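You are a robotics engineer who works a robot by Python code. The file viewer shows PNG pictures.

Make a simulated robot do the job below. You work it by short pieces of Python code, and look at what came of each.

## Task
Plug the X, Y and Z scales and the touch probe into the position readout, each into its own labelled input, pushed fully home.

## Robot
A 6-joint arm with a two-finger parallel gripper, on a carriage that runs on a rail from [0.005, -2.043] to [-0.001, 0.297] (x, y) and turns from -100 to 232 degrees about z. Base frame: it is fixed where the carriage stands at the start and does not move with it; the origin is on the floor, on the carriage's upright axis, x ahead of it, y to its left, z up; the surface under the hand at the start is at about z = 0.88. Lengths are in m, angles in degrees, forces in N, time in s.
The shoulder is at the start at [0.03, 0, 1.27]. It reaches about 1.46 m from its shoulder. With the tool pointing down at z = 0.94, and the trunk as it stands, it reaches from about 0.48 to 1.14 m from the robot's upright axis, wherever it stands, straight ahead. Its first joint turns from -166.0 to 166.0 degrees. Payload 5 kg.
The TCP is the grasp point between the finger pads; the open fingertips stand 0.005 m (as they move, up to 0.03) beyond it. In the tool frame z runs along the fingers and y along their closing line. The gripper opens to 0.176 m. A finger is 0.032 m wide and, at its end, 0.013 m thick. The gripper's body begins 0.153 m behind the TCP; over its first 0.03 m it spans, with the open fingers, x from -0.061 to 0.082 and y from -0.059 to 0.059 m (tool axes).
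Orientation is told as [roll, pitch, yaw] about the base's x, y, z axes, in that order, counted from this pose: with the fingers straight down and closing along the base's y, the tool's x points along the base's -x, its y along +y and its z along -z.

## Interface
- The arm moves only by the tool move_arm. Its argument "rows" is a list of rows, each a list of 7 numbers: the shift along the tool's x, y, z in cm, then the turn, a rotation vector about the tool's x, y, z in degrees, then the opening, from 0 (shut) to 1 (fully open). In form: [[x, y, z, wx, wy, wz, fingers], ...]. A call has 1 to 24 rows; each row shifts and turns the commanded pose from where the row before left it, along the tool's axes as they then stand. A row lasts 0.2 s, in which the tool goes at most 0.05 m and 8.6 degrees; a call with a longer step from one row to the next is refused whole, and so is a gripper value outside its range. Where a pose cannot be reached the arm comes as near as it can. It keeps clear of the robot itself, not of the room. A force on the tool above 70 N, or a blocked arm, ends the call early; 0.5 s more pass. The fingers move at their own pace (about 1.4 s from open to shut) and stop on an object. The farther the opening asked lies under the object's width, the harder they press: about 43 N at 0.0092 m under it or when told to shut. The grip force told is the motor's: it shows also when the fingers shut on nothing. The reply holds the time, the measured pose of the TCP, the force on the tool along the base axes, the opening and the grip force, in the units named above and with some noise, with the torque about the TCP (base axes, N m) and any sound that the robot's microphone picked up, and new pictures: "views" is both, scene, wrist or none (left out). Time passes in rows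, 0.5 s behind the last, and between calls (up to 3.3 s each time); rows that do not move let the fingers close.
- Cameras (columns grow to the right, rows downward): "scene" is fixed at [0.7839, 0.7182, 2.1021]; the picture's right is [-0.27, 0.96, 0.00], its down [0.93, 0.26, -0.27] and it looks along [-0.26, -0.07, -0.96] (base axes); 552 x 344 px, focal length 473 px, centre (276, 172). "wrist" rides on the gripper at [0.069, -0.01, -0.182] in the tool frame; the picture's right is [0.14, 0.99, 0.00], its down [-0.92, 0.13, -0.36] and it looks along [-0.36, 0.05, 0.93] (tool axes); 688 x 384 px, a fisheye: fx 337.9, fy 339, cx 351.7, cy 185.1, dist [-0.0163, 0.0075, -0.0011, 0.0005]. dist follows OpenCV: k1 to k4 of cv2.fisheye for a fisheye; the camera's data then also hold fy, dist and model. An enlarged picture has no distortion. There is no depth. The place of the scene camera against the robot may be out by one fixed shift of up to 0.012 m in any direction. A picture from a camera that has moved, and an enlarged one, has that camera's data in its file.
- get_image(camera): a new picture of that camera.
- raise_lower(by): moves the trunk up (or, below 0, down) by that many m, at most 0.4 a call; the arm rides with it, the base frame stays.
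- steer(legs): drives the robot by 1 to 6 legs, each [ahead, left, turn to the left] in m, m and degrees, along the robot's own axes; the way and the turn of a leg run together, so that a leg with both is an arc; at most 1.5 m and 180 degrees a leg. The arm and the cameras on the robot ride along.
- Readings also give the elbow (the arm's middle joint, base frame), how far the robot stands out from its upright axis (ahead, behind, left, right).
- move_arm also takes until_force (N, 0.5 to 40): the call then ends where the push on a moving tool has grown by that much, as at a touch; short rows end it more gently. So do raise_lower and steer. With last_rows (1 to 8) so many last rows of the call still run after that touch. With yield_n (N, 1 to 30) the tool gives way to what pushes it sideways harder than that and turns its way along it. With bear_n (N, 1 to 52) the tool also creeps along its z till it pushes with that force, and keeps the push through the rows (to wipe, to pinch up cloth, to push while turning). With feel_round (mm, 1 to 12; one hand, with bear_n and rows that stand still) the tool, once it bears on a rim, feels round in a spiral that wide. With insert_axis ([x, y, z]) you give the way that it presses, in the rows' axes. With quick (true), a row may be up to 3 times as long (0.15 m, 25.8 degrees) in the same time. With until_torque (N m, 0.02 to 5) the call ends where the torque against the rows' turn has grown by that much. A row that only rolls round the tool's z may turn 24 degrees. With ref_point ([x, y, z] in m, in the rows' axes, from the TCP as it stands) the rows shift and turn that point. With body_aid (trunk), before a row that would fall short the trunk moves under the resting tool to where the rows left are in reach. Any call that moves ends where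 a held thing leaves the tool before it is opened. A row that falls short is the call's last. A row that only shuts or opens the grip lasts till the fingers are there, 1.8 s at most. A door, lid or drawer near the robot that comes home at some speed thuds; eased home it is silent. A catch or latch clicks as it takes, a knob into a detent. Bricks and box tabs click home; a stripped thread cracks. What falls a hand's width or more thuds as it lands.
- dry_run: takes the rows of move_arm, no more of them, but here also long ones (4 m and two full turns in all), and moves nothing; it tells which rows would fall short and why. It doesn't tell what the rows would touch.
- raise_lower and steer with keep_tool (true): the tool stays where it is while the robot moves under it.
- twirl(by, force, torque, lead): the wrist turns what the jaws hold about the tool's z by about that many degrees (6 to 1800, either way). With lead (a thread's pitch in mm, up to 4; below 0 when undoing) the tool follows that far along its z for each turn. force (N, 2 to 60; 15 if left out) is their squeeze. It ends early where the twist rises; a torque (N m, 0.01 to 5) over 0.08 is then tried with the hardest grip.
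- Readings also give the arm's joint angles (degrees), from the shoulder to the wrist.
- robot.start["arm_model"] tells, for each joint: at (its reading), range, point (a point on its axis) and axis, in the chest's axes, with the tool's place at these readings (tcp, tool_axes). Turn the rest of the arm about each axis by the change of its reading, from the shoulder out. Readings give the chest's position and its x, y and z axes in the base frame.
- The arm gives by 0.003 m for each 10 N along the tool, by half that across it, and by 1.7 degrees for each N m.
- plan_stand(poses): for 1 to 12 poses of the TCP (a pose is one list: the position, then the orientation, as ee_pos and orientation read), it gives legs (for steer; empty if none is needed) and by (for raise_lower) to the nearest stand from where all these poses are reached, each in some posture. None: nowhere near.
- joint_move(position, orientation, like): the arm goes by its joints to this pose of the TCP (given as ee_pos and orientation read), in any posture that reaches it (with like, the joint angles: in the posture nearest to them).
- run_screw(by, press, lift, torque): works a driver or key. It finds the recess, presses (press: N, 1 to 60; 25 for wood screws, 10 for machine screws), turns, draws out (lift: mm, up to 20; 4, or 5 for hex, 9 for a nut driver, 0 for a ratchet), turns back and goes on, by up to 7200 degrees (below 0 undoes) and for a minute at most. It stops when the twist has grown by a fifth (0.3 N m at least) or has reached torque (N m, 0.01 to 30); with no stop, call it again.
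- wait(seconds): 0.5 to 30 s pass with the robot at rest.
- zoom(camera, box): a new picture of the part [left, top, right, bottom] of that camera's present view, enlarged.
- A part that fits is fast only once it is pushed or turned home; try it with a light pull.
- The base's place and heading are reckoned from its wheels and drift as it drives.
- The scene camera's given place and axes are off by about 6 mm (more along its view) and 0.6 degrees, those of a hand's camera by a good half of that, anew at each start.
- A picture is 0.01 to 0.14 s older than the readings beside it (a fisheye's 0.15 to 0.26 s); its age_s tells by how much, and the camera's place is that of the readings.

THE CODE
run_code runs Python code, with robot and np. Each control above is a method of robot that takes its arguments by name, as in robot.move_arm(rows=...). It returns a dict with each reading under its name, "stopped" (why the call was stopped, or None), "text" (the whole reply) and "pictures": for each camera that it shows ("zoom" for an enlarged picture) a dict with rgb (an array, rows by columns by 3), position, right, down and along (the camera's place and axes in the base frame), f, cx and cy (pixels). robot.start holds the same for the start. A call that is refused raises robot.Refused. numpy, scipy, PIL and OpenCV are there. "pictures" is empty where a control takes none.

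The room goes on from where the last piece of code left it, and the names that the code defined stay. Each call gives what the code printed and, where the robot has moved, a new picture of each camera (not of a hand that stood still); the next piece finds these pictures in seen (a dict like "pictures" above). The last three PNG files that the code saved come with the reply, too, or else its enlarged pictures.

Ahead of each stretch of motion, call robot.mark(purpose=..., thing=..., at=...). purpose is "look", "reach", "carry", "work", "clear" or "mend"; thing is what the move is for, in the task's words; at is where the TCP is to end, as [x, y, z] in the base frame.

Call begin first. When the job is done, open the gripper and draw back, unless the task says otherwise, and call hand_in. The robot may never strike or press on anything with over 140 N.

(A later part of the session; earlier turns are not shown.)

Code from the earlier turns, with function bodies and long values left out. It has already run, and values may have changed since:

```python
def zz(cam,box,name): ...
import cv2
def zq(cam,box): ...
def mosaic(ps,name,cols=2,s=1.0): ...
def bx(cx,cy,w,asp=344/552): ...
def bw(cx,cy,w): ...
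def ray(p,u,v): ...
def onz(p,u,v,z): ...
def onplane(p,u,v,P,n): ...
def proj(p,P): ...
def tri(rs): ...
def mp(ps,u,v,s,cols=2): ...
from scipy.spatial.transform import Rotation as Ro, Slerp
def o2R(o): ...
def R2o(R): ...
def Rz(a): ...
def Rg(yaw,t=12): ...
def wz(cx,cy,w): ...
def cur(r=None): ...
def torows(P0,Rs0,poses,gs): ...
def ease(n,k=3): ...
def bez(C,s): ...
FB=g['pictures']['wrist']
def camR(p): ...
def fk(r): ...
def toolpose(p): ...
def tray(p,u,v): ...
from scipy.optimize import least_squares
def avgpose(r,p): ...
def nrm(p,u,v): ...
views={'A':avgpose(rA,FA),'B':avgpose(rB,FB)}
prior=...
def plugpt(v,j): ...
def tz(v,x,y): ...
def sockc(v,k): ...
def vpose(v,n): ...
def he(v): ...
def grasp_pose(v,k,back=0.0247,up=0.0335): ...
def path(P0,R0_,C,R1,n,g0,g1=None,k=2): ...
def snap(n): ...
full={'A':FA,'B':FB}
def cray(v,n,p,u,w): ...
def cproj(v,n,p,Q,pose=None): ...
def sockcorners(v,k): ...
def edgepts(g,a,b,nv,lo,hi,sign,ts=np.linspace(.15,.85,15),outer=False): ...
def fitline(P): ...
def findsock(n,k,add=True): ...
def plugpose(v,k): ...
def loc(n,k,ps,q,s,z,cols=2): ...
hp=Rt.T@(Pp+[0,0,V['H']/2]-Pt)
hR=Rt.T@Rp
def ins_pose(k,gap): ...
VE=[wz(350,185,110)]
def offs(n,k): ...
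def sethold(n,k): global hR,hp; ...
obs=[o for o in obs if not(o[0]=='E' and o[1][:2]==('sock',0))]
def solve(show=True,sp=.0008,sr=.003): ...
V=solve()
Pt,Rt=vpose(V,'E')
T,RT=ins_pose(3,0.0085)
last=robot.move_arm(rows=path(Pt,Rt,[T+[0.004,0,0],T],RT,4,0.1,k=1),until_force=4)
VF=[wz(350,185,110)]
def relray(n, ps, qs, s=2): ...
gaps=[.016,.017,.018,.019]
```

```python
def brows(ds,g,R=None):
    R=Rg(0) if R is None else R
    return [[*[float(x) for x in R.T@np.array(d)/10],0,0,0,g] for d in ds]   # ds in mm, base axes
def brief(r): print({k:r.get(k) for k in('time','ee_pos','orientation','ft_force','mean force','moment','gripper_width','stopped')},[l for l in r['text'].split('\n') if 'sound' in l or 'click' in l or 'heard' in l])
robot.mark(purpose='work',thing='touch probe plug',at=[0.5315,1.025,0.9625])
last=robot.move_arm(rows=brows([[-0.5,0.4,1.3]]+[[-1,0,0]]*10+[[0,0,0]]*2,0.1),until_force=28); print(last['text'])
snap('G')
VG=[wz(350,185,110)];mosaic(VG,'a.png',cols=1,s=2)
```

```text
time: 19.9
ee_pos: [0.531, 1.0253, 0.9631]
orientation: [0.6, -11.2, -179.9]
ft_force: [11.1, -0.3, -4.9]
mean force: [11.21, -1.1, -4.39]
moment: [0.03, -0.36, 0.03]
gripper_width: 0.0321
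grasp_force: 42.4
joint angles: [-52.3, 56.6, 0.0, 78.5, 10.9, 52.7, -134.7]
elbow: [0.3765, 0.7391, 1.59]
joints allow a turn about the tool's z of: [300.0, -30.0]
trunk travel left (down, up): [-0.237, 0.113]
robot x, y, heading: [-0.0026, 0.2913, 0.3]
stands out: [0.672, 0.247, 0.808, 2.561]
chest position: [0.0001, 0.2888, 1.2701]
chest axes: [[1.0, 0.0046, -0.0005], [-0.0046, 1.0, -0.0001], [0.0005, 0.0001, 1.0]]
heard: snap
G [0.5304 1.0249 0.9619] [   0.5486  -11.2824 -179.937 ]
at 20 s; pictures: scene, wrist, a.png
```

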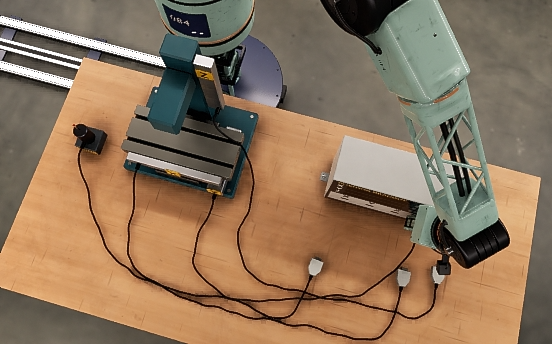

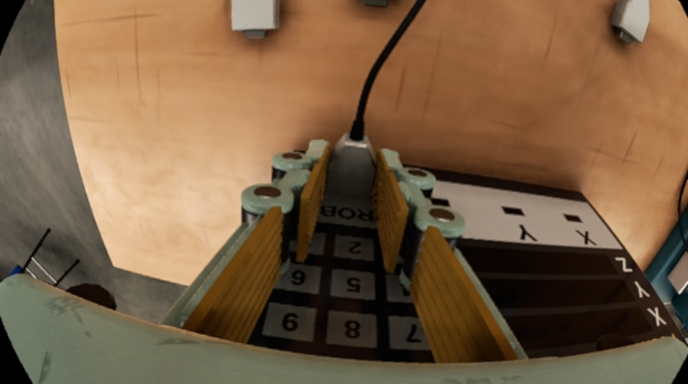

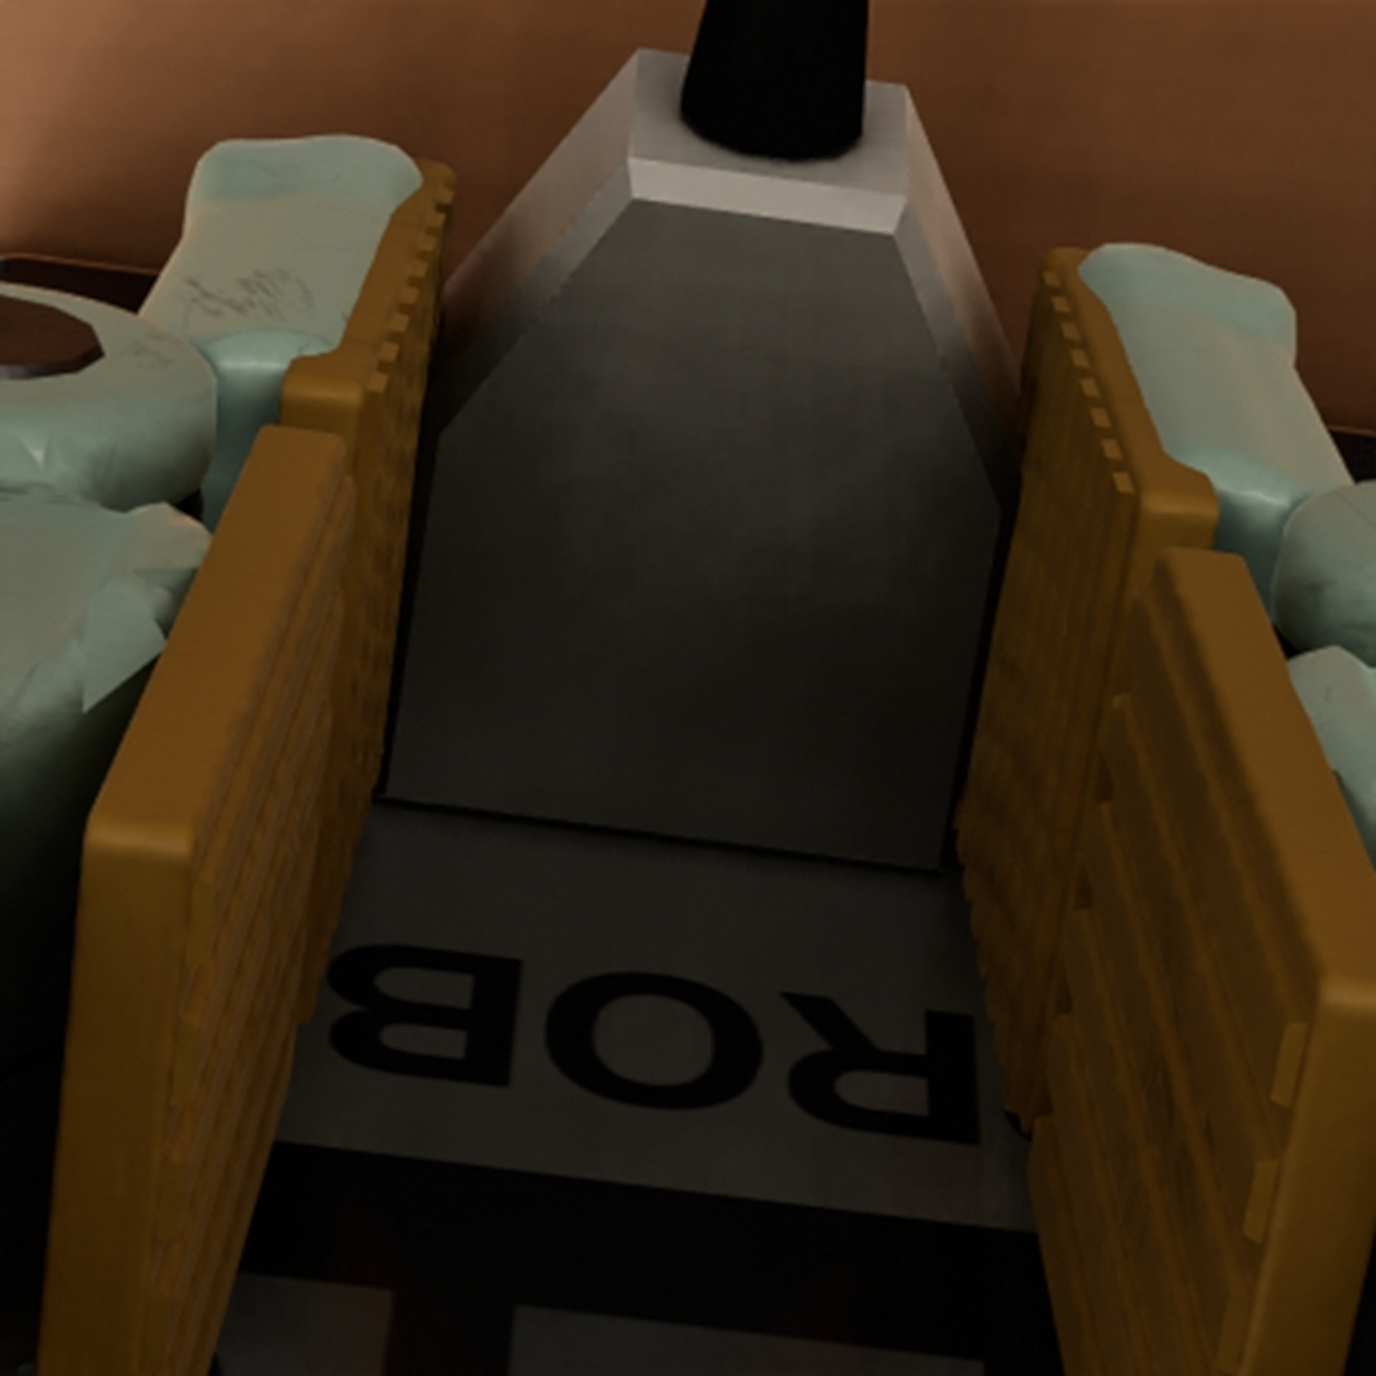

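```python
robot.mark(purpose='work',thing='touch probe plug',at=[0.5305,1.025,0.962])
last=robot.move_arm(rows=brows([[-1,0,-0.6]]*2+[[0,0,0]]*2,0.1),until_force=20); brief(last)
p1=wz(350,185,110)
last=robot.move_arm(rows=brows([[1.3,0,0.1]]*4+[[0,0,0]]*2,0.1)); brief(last)
p2=wz(350,185,110)
mosaic([VG[0],p1,p2],'a.png',cols=3)
```

```text
{'time': 20.9, 'ee_pos': [0.5309, 1.0252, 0.9631], 'orientation': [0.3, -11.3, -180.0], 'ft_force': [15.1, 0.9, 0.0], 'mean force': [13.93, 0.82, -0.07], 'moment': [0.03, -0.33, 0.05], 'gripper_width': 0.0321, 'stopped': None} []
{'time': 22.1, 'ee_pos': [0.5311, 1.0253, 0.9629], 'orientation': [0.5, -11.7, -179.9], 'ft_force': [3.9, -2.4, -1.3], 'mean force': [3.54, -2.1, -1.47], 'moment': [-0.08, -0.12, 0.08], 'gripper_width': 0.0321, 'stopped': None} []
at 22 s; pictures: scene, wrist
```

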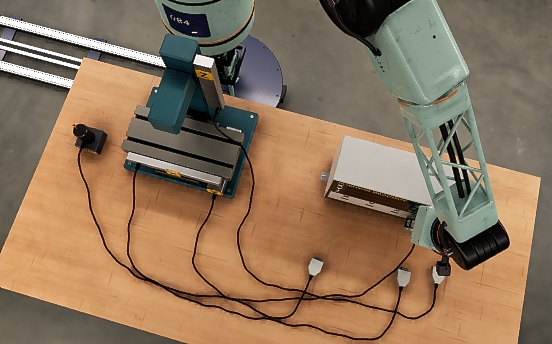

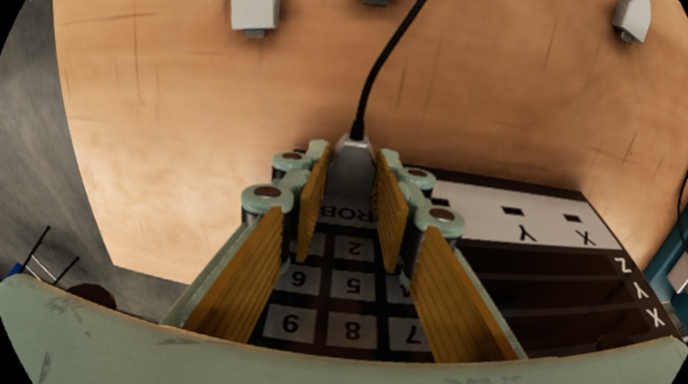

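```python
last=robot.move_arm(rows=brows([[1.2,-0.1,-0.05]]*3+[[0,0,0]]*2,0.1)); brief(last)
p3=wz(350,185,110)
def gam(p,g=0.55): return (255*((p['rgb'] if isinstance(p,dict) else p)/255.)**g).astype(np.uint8)
mosaic([gam(x) for x in (VG[0],p1,p2,p3)],'a.png',cols=2)
```

```text
{'time': 23.2, 'ee_pos': [0.5317, 1.0249, 0.9613], 'orientation': [0.5, -12.5, -179.9], 'ft_force': [-5.5, -1.2, 2.3], 'mean force': [-5.15, -1.84, 2.96], 'moment': [-0.01, 0.22, 0.03], 'gripper_width': 0.0321, 'stopped': None} []
at 23 s; pictures: scene, wrist, a.png
```

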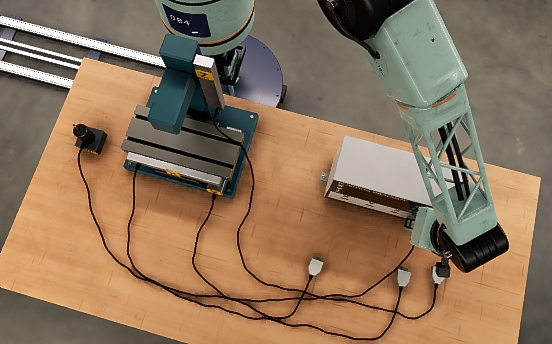

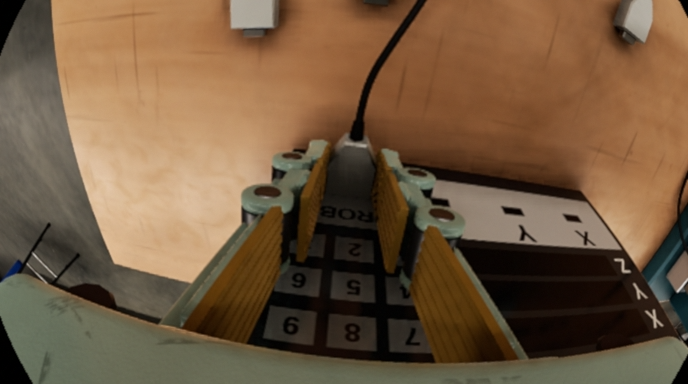

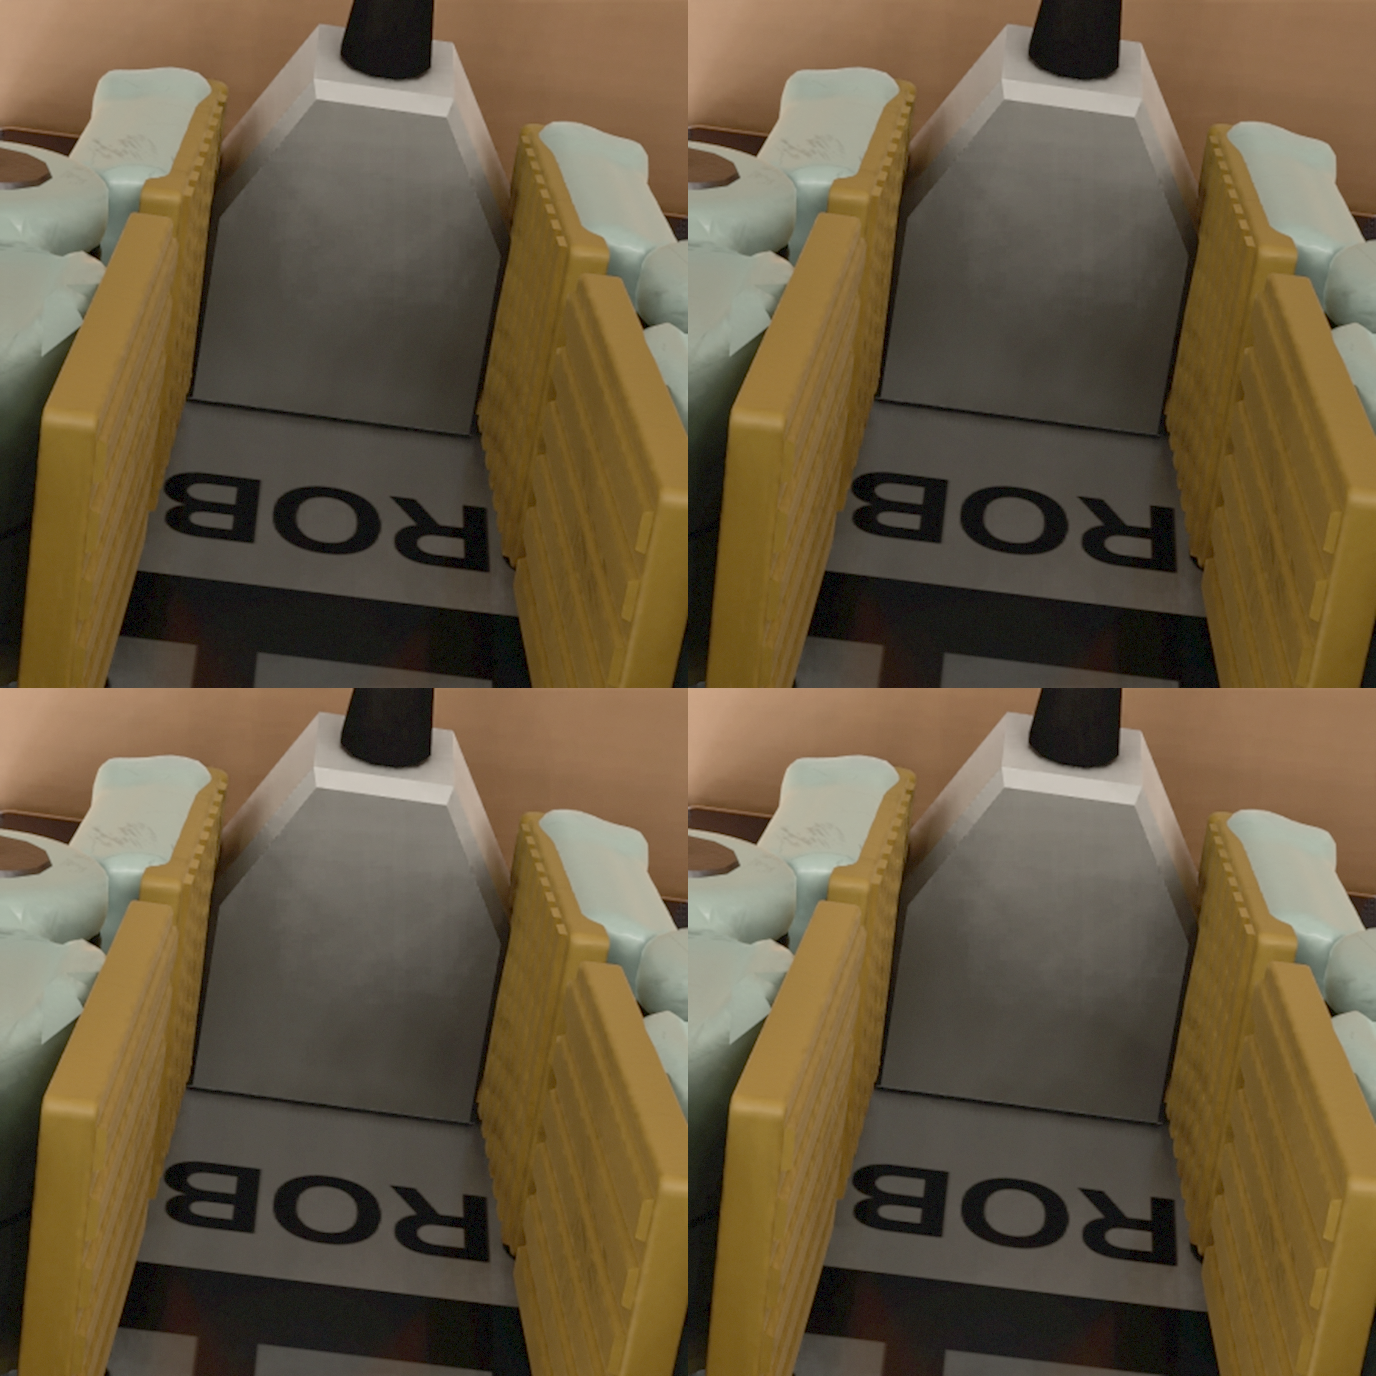

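```python
Pc=np.array([0.5310,1.025,0.9612]);Rc_=o2R([0.4,-12.1,-179.9])
robot.mark(purpose='clear',thing='touch probe plug',at=[0.54,1.025,0.995])
last=robot.move_arm(rows=brows([[-2,0,0.5]],0.1)+[[0,0,0,0,0,0,0.28]]+brows([[1.5,0,6],[3,0,12],[4.5,0,16]],0.28)); brief(last)
Pc=Pc+[0.009,0,0.034]
Pg,Rgr=grasp_pose(V,0,back=0.0255,up=0.0342)
T=Pg-0.03*Rgr[:,2]
robot.mark(purpose='reach',thing='Y scale plug',at=[float(x) for x in T])
last=robot.move_arm(rows=path(Pc,Rc_,[Pc+[0.03,-0.01,0.02],T+[-0.01,0.02,0.05],T],Rgr,12,0.28,k=2)); brief(last)
snap('H');print(T)
def plugzoom(n,k,w=84):
    P,R=plugpose(V,k);c=cproj(V,n,full[n],P+R@[0.018,0,0.012])[0];return wz(c[0],c[1],w)
VH=[plugzoom('H',0)]
c=cproj(V,'H',full['H'],sockc(V,3)+[0.015,0,0])[0];VH.append(wz(c[0],c[1],60))
mosaic(VH,'a.png')
```

```text
{'time': 24.9, 'ee_pos': [0.5407, 1.0239, 0.9952], 'orientation': [0.3, -12.1, -179.9], 'ft_force': [-0.3, 0.5, -0.8], 'mean force': None, 'moment': [-0.09, 0.0, -0.01], 'gripper_width': 0.0488, 'stopped': None} []
{'time': 27.7, 'ee_pos': [0.7013, 0.8034, 0.9411], 'orientation': [-0.1, -12.1, 172.4], 'ft_force': [0.3, -0.7, 0.3], 'mean force': None, 'moment': [0.01, -0.03, -0.02], 'gripper_width': 0.0488, 'stopped': None} []
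H [0.701  0.8031 0.9416] [ -0.021  -12.107  172.3879]
[0.7003 0.805  0.9425]
at 28 s; pictures: scene, wrist, a.png
```

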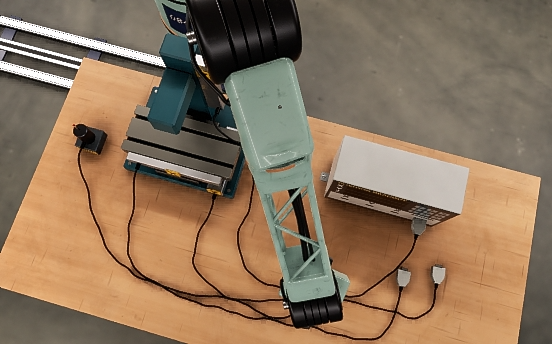

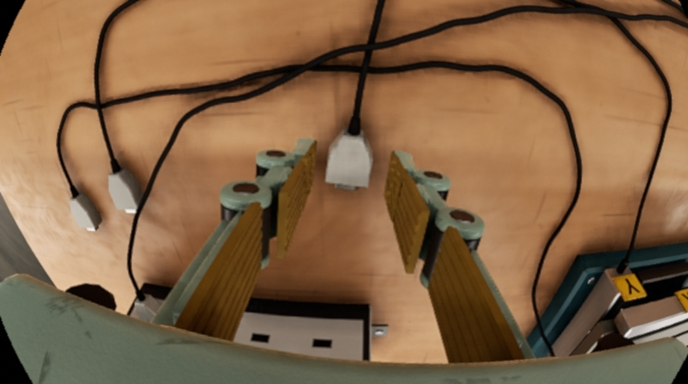

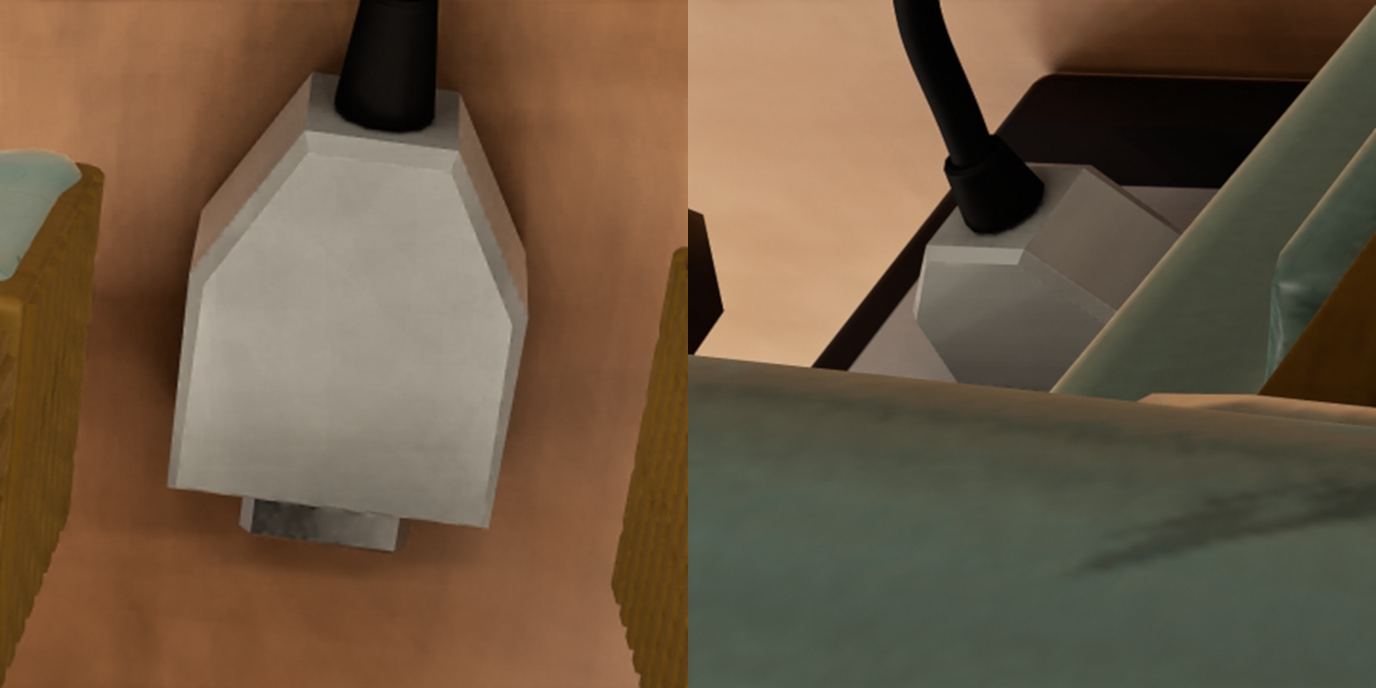

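```python
def addplug(n,k,ps,qs,s=1,cols=2,sg=2.5):
    for j,q in qs.items(): obs.append((n,('plug',k,j),nrm(*mp(ps,*q,s,cols)),sg))
addplug('H',0,VH,{0:(489,528),1:(168,488),2:(192,274),3:(307,130),4:(460,151),5:(528,316),8:(202,214),9:(313,72),10:(461,93),11:(525,254)})
V=solve(False)
Pg,Rgr=grasp_pose(V,0,back=0.025,up=0.0345)
Pc,Rc_=vpose(V,'H');print(Pc,Pg,Pg-Pc)
robot.mark(purpose='reach',thing='Y scale plug',at=[float(x) for x in Pg])
last=robot.move_arm(rows=path(Pc,Rc_,[Pg-0.012*Rgr[:,2],Pg],Rgr,6,0.28,k=1),until_force=6); brief(last)
if not last['stopped']:
    last=robot.move_arm(rows=[[0,0,0,0,0,0,0.1]]); brief(last)
snap('I')
VI=[wz(350,185,110)];mosaic(VI,'a.png',cols=1,s=2)
```

```text
rms 0.46 max 1.98
[0.7003 0.8037 0.9415] [0.6939 0.8056 0.913 ] [-0.0064  0.0019 -0.0285]
{'time': 29.4, 'ee_pos': [0.6947, 0.8058, 0.9136], 'orientation': [0.0, -12.0, 172.4], 'ft_force': [-0.1, 0.1, -0.7], 'mean force': None, 'moment': [0.0, 0.01, -0.01], 'gripper_width': 0.0488, 'stopped': None} []
{'time': 30.1, 'ee_pos': [0.6936, 0.8062, 0.9133], 'orientation': [-0.1, -11.5, 172.4], 'ft_force': [-0.4, -0.2, 0.9], 'mean force': [-0.12, 0.09, 0.76], 'moment': [-0.03, -0.02, 0.01], 'gripper_width': 0.0317, 'stopped': None} []
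I [0.6931 0.8062 0.9143] [ -0.0606 -11.5215 172.4689]
at 30 s; pictures: scene, wrist, a.png
```

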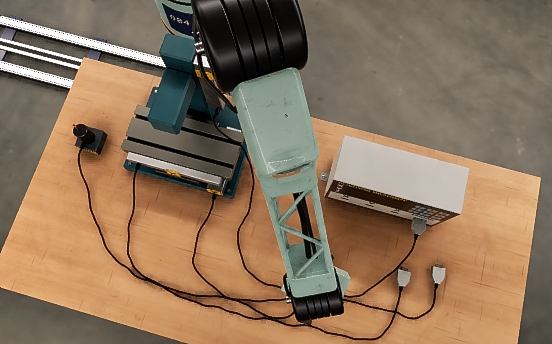

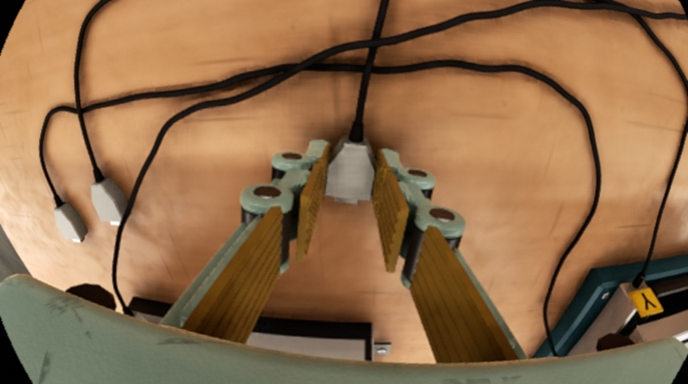

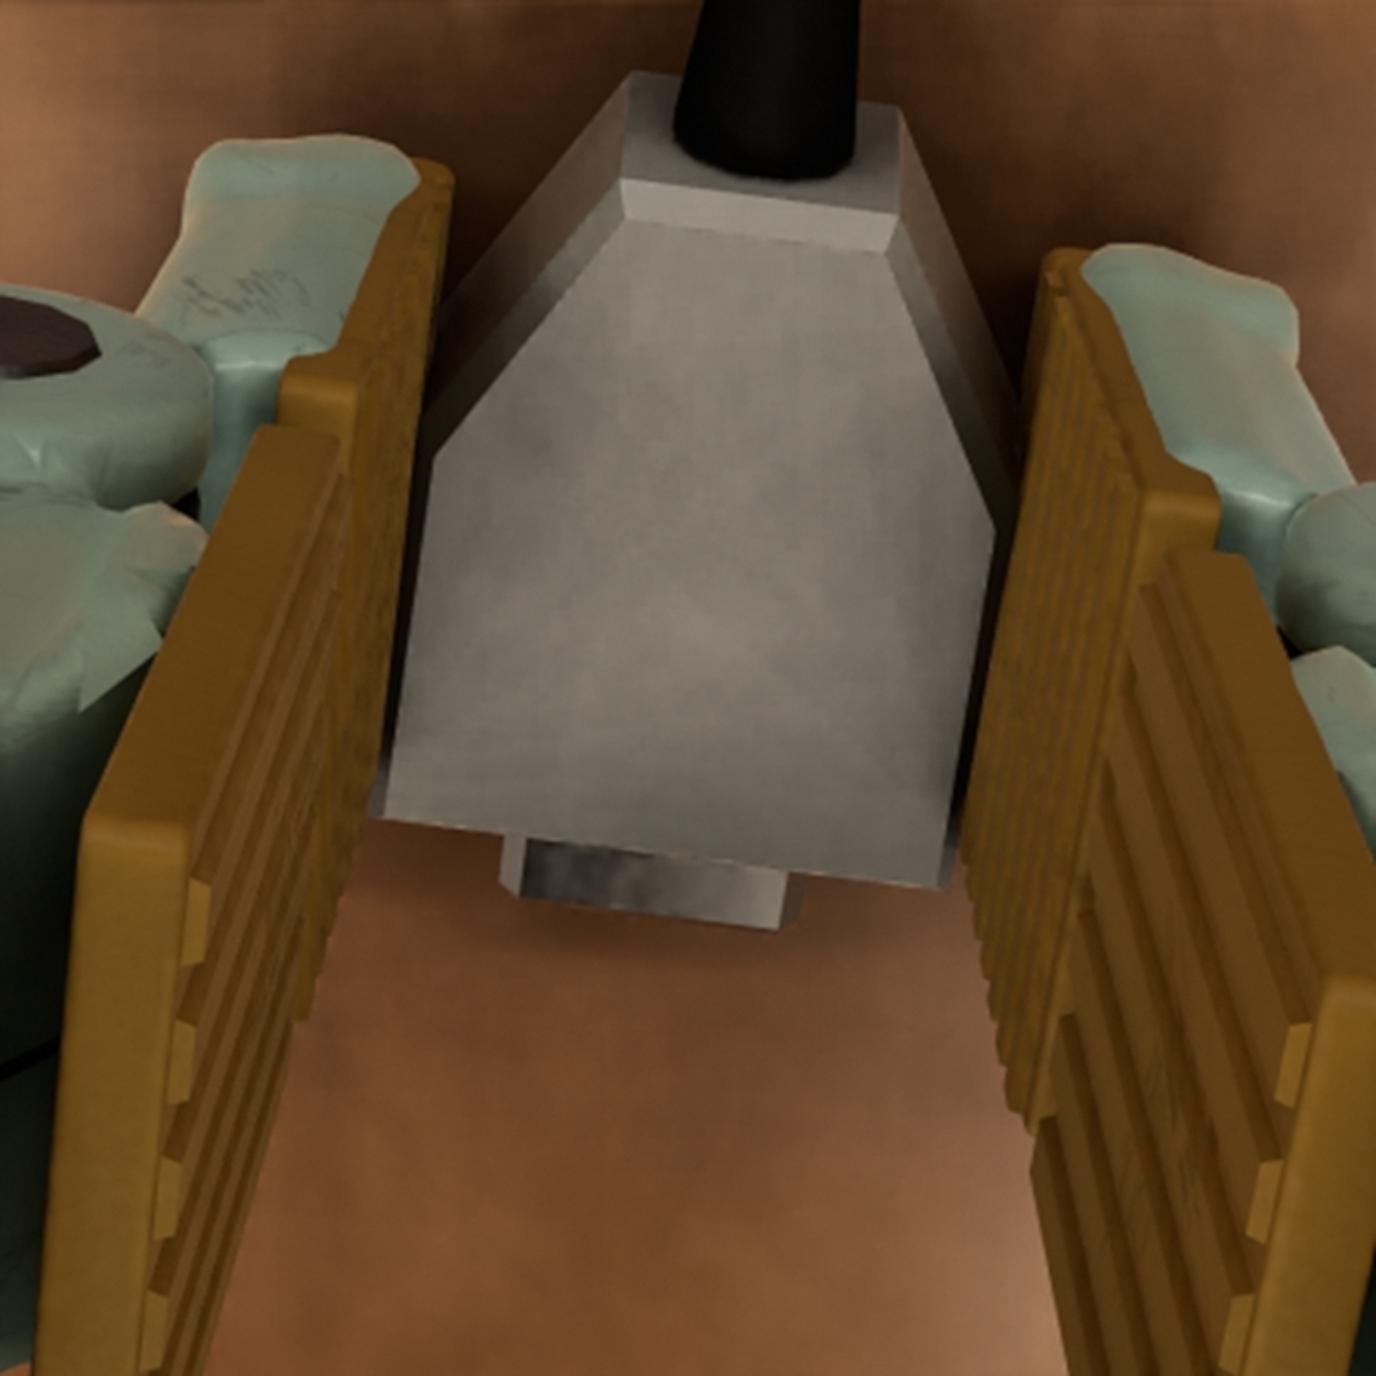

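```python
prior.update(x5=(V['x0'],.001),y5=(V['y0'],.002),a5=(V['a0'],.02))
addplug('I',5,VI,{0:(953,891),1:(367,817),3:(620,177),4:(901,215),9:(631,70),10:(900,105)},2,1,2)
V=solve(False);sethold('I',5);print(hp,Ro.from_matrix(Rg(0)@hR).as_rotvec(degrees=True))
Pt,Rt=vpose(V,'I')
T,RT=ins_pose(1,0.0145);T=T+[0,0,0.0013];print(T)
robot.mark(purpose='carry',thing='Y scale plug',at=[float(x) for x in T])
last=robot.move_arm(rows=path(Pt,Rt,[Pt+[-0.005,0,0.035],T+[0.08,-0.02,0],T+[0.03,0,0],T],RT,13,0.1,k=3)); brief(last)
snap('J')
VJ=[wz(350,185,110)];mosaic([gam(VJ[0],.7)],'a.png',cols=1,s=2)
```

```text
rms 0.46 max 1.99
[-0.0179 -0.0001  0.0316] [-0.047   0.4825  0.1638]
[0.5457 0.8971 0.9613]
{'time': 33.2, 'ee_pos': [0.5465, 0.8972, 0.9621], 'orientation': [0.0, -11.7, 179.7], 'ft_force': [-0.2, -0.5, -0.7], 'mean force': None, 'moment': [-0.04, 0.0, -0.02], 'gripper_width': 0.0317, 'stopped': None} []
J [0.5464 0.8976 0.9619] [  0.0069 -11.6985 179.6982]
at 33 s; pictures: scene, wrist, a.png
```

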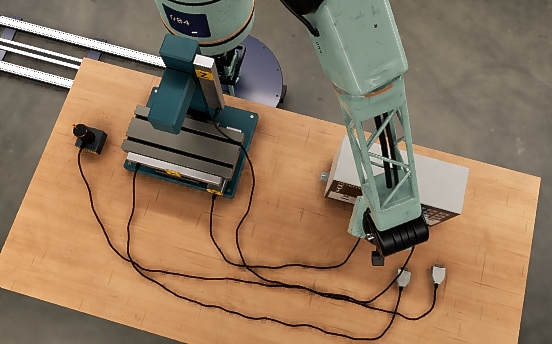

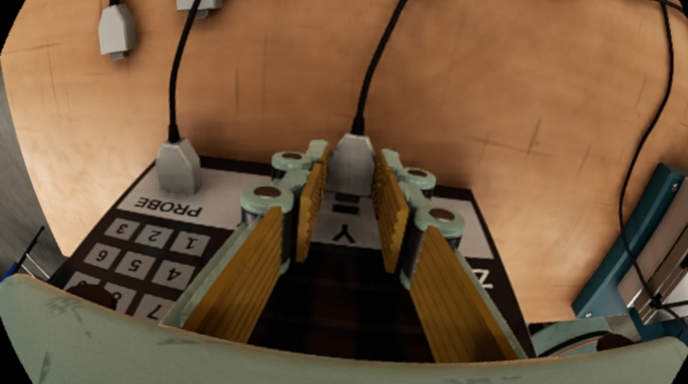

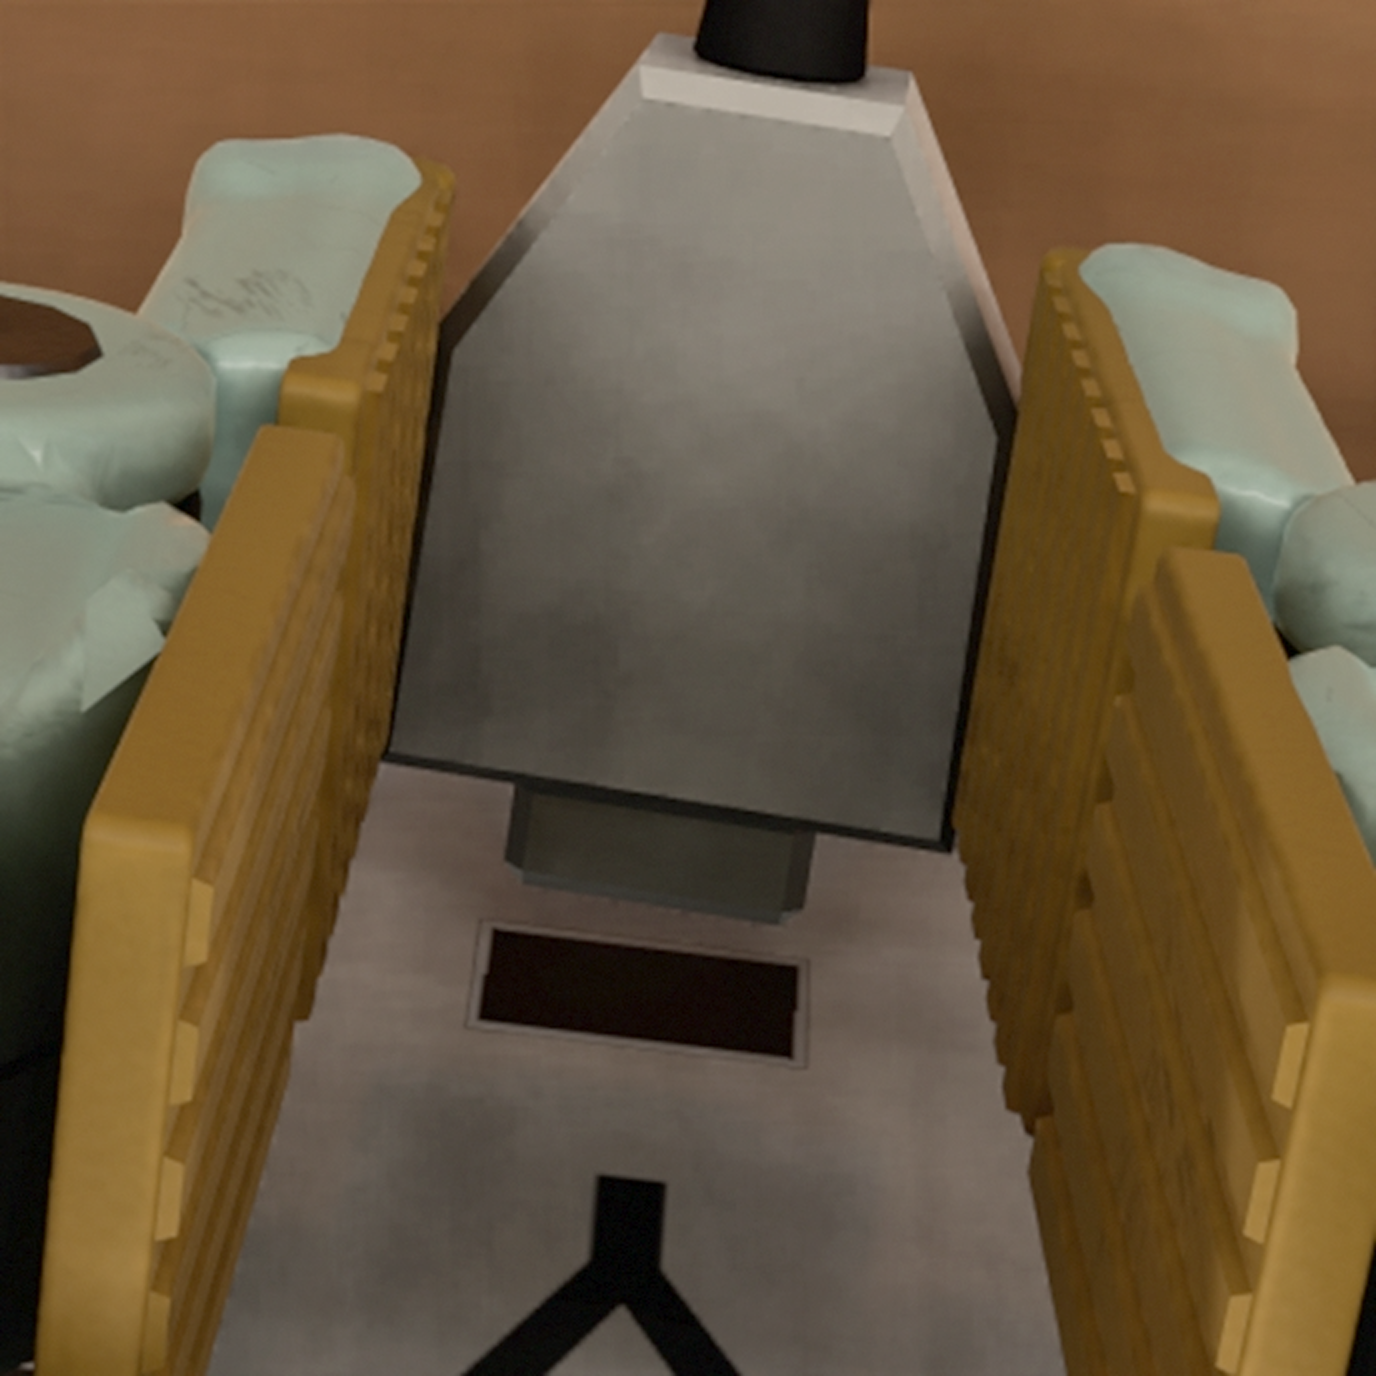

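```python
print(last['text'])
def pnp(p,qs,s,ref):
    # ref: 3D points in plug frame (origin hood front centre)
    pc,Rc=he(V)
    def res(x):
        R=hR@Ro.from_rotvec(x[3:]).as_matrix();P=hp+x[:3];out=[]
        for Q,q in zip(ref,qs):
            c=Rc.T@(P+R@Q-pc);out+=list((c[:2]/c[2]-nrm(p,q[0]/s,q[1]/s))*2566)
        return np.array(out)
    so_=least_squares(res,np.zeros(6),x_scale=[.001]*3+[.02]*3);x=so_.x
    print('res',so_.fun.round(1),'sd',np.sqrt(np.diag(np.linalg.inv(so_.jac.T@so_.jac)))*1000)
    return hp+x[:3],hR@Ro.from_rotvec(x[3:]).as_matrix()
H=V['H'];c_=V['c']
refpx=[((953,891),H-c_),((367,817),H-c_),((620,177),H-c_),((901,215),H-c_),((631,70),c_),((900,105),c_),((624,218),H),((886,254),H),((434,458),H),((994,530),H),((384,815),H),((938,886),H),((520,897),.0115),((778,929),.0115)]
ref=[loc('I',5,VI,q,2,z,1)-[0,0,H/2] for q,z in refpx];print(np.array(ref)*1000)
qs=[(950,853),(383,761),(640,64),(909,106),(659,32),(910,71),(641,97),(892,138),(453,350),(997,440),(397,751),(938,839),(525,871),(781,912)]
hp2,hR2=pnp(VJ[0],qs,2,ref)
print(hp,hp2,Ro.from_matrix(hR.T@hR2).as_rotvec(degrees=True))
mosaic([wz(178,170,90),wz(350,170,70),zq('scene',bx(400,270,100)),zq('scene',bx(270,270,160))],'a.png')
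```

```text
time: 33.2
ee_pos: [0.5465, 0.8972, 0.9621]
orientation: [0.0, -11.7, 179.7]
ft_force: [-0.2, -0.5, -0.7]
moment: [-0.04, 0.0, -0.02]
gripper_width: 0.0317
grasp_force: 42.7
joint angles: [-45.9, 51.0, 0.0, 93.3, 12.1, 44.5, -142.8]
elbow: [0.3981, 0.6729, 1.6452]
joints allow a turn about the tool's z of: [310.0, -30.0]
trunk travel left (down, up): [-0.237, 0.113]
robot x, y, heading: [-0.0026, 0.2913, 0.3]
stands out: [0.69, 0.247, 0.676, 2.561]
chest position: [-0.0012, 0.2888, 1.2702]
chest axes: [[1.0, 0.0046, -0.0001], [-0.0046, 1.0, 0.0], [0.0001, 0.0, 1.0]]
[[ -0.01   -16.1218   6.5437]
 [ -0.0224  16.1354   6.5437]
 [ 39.8992   7.001    6.5437]
 [ 39.8702  -7.0379   6.5437]
 [ 39.8585   7.0981  -6.5437]
 [ 39.923   -7.0534  -6.5437]
 [ 38.2861   6.5484   7.7321]
 [ 38.2223  -6.5367   7.7321]
 [ 23.4162  14.5793   7.7321]
 [ 23.4718 -14.4227   7.7321]
 [  1.0636  15.1816   7.7321]
 [  1.0087 -15.1119   7.7321]
 [ -5.9998   7.3172   3.7679]
 [ -5.9653  -7.2256   3.7679]]
res [ 3.9 -0.7 -4.6 -1.2  0.4  0.1 -1.5  0.  -0.1  1.1  1.6  0.6  1.2  1.4
 -0.3  0.7  1.   1.9 -0.9 -1.7 -3.1 -1.   1.6 -0.5  0.1 -0.3  0.7 -0.5] sd [0.0868 0.0447 0.2305 4.6146 4.429  1.5628]
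[-0.0179 -0.0001  0.0316] [-0.0176  0.0004  0.0336] [-4.2202 15.7475 -0.0077]
at 33 s; pictures: a.png
```

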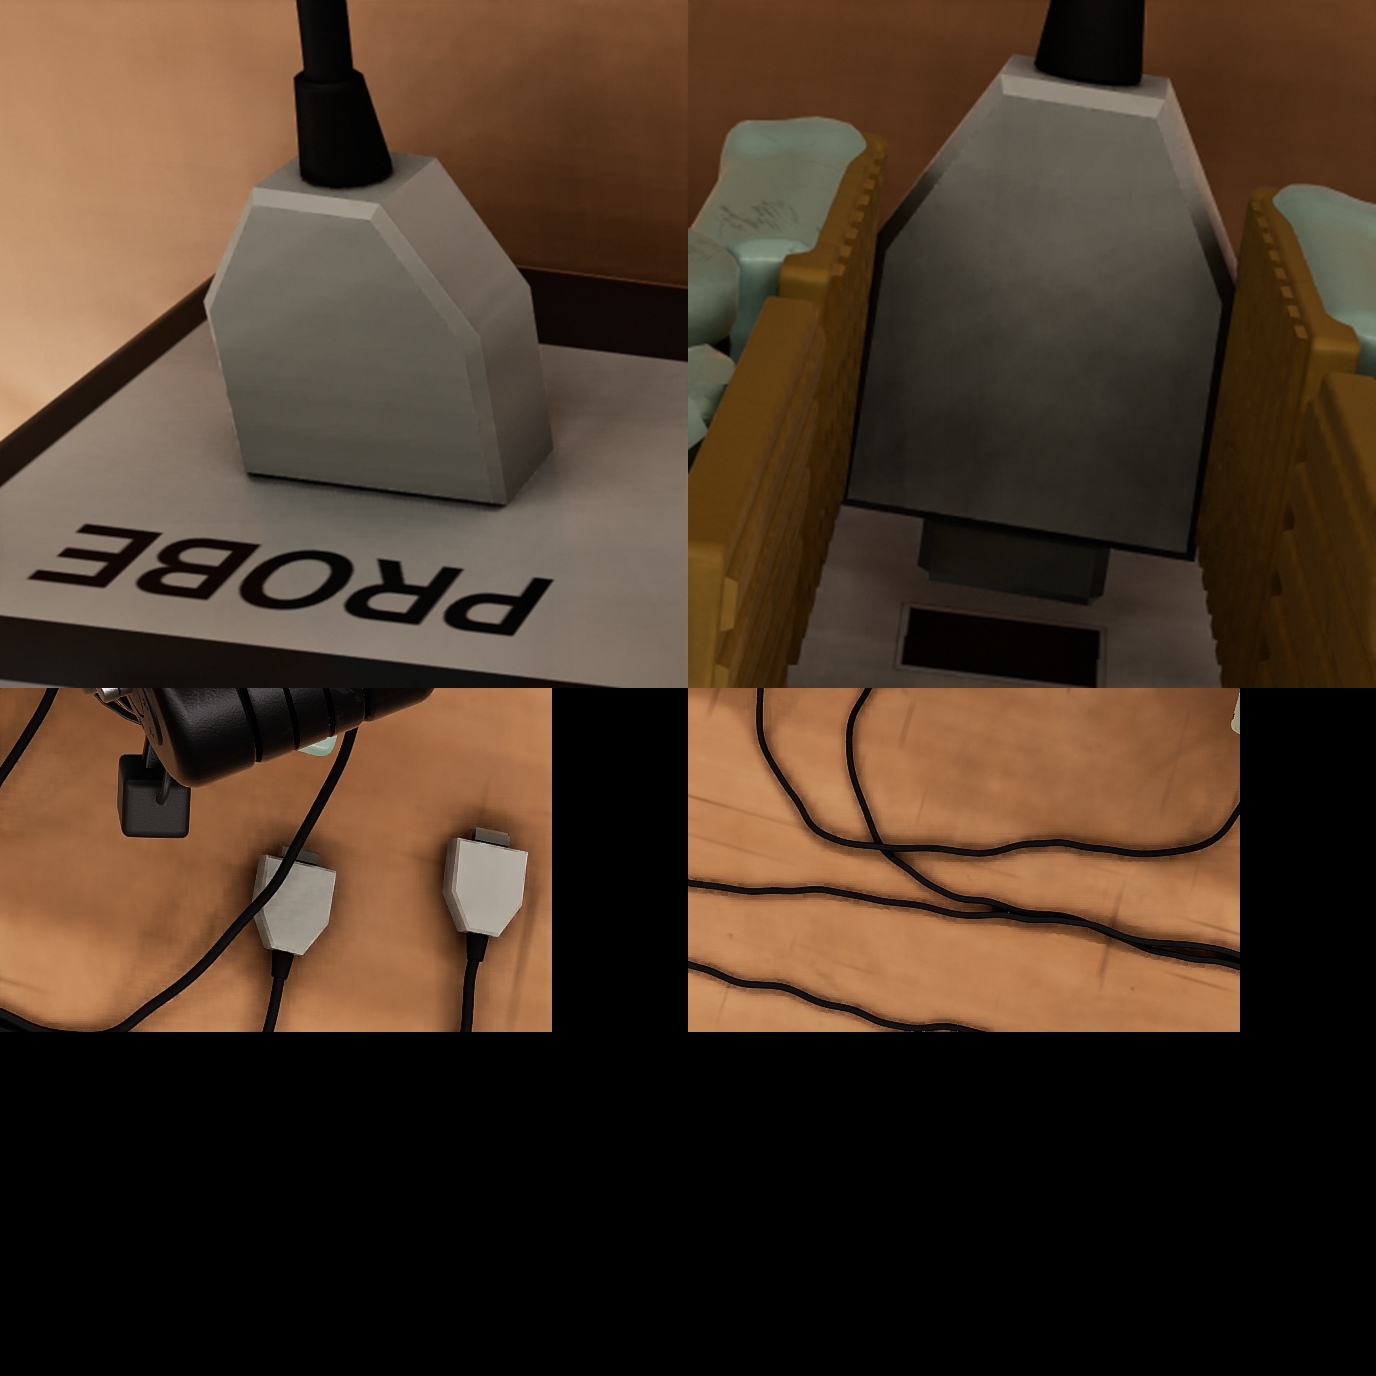

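```python
pc,Rc=he(V)
def fdir(u,v):
    p=FB;K=np.array([[p['f'],0,p['cx']],[0,p['fy'],p['cy']],[0,0,1]])
    x,y=cv2.fisheye.undistortPoints(np.array([[[u,v]]],float),K,np.array(p['dist'],float))[0,0];d=Rc@[x,y,1];return d/d[2]
for a,b,c,d in [((268,153),(439,176),(290,156),(419,173)),((237,187),(468,218),(267,192),(440,215))]:
    w1=fdir(*b)[1]-fdir(*a)[1];w2_=fdir(*d)[1]-fdir(*c)[1];Z=0.0243/(w1-w2_);print('knuckle',pc+fdir(*d)*Z)
hp,hR=hp2,hR2
Pt,Rt=views['J']
RT=Rg(0,0)
corn=np.array([plugpt(V,j)*[1,1,0]-[0,0,H/2] for j in range(6)])
low=min((RT@(hp+hR@c))[2] for c in corn)
T=np.array([0.60,0.897,V['zt']-low+0.004]);print(T,[(RT@(hp+hR@c))[2] for c in corn])
robot.mark(purpose='mend',thing='Y scale plug',at=[float(x) for x in T-[0,0,0.004]])
last=robot.move_arm(rows=path(Pt,Rt,[Pt+[0.05,0,-0.005],T],RT,9,0.1,k=2)); brief(last)
last=robot.move_arm(rows=brows([[0,0,-1.5]]*5,0.1,RT),until_force=3); brief(last)
snap('K')
VK=[wz(350,175,110)];mosaic([gam(VK[0],.7)],'a.png',cols=1,s=1)
```

```text
knuckle [ 0.0154  0.0357 -0.0081]
knuckle [ 0.0177  0.033  -0.067 ]
[0.6    0.897  0.9274] [np.float64(-0.04006874636689402), np.float64(-0.04246035028539727), np.float64(-0.044213920513325775), np.float64(-0.0447148845805484), np.float64(-0.043672525014429336), np.float64(-0.04182231659482252)]
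{'time': 35.5, 'ee_pos': [0.5997, 0.8964, 0.929], 'orientation': [0.0, 0.1, -179.9], 'ft_force': [-0.4, 0.6, -0.8], 'mean force': None, 'moment': [-0.01, 0.0, 0.0], 'gripper_width': 0.0317, 'stopped': None} []
{'time': 37.0, 'ee_pos': [0.5995, 0.8967, 0.9231], 'orientation': [-0.1, 0.1, -179.9], 'ft_force': [0.3, 0.1, -0.2], 'mean force': None, 'moment': [0.0, 0.01, -0.02], 'gripper_width': 0.0317, 'stopped': "stopped in row 5: the force on the tool changed by as much as was asked; the commanded pose now lies on the row's line, as far along as the tool got"} []
K [0.5995 0.8971 0.9229] [  -0.0904    0.1033 -179.8881]
at 37 s; pictures: scene, wrist, a.png
```

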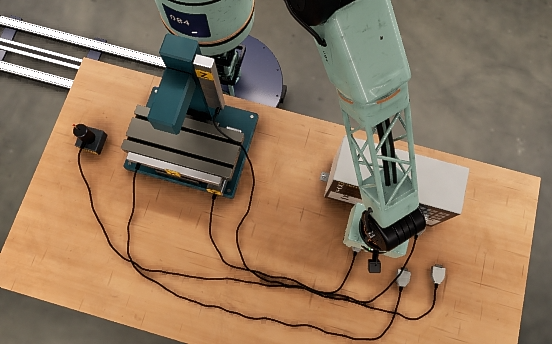

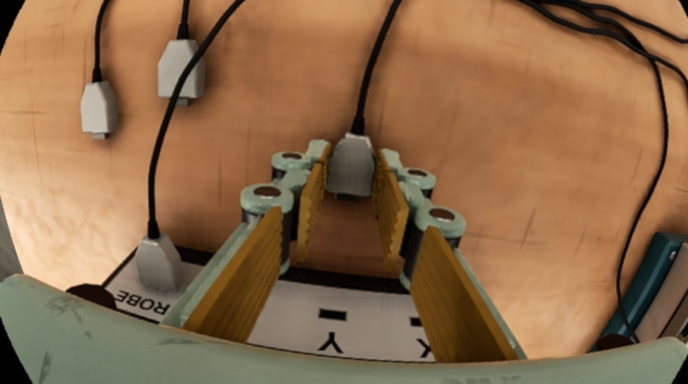

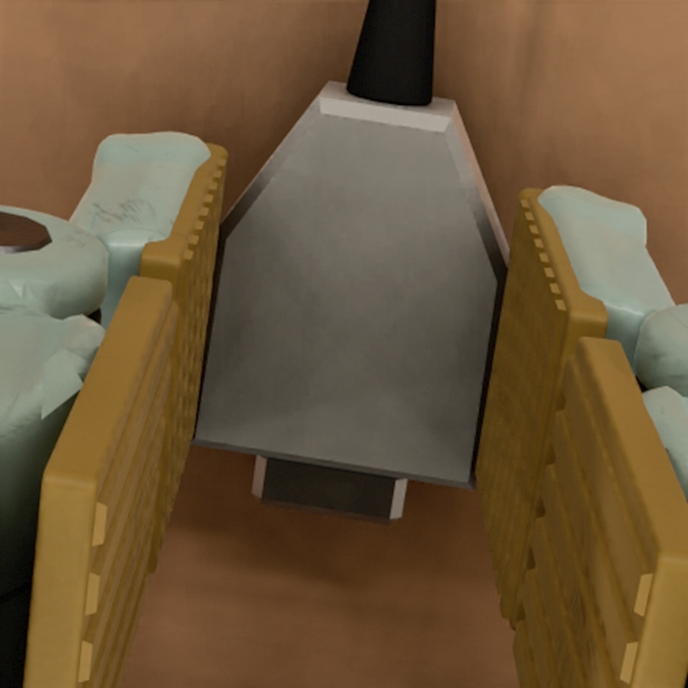

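```python
Pt,Rt=views['K']
T=np.array([0.5819+0.0228,0.8968,V['zt']+0.036])
robot.mark(purpose='mend',thing='Y scale plug',at=[float(x) for x in T])
last=robot.move_arm(rows=[[0,0,0,0,0,0,0.27]]+path(Pt,Rt,[T],Rg(0,8),5,0.27,k=1),until_force=5); brief(last)
snap('L')
VL=[wz(350,185,110)];mosaic([gam(VL[0],.8)],'a.png',cols=1,s=2)
```

```text
{'time': 38.8, 'ee_pos': [0.6049, 0.8963, 0.9135], 'orientation': [0.0, -8.2, -179.7], 'ft_force': [-0.2, 0.0, -1.1], 'mean force': None, 'moment': [0.04, 0.02, 0.0], 'gripper_width': 0.0481, 'stopped': None} []
L [0.6055 0.8965 0.9143] [   0.0185   -8.1756 -179.7536]
at 39 s; pictures: scene, wrist, a.png
```

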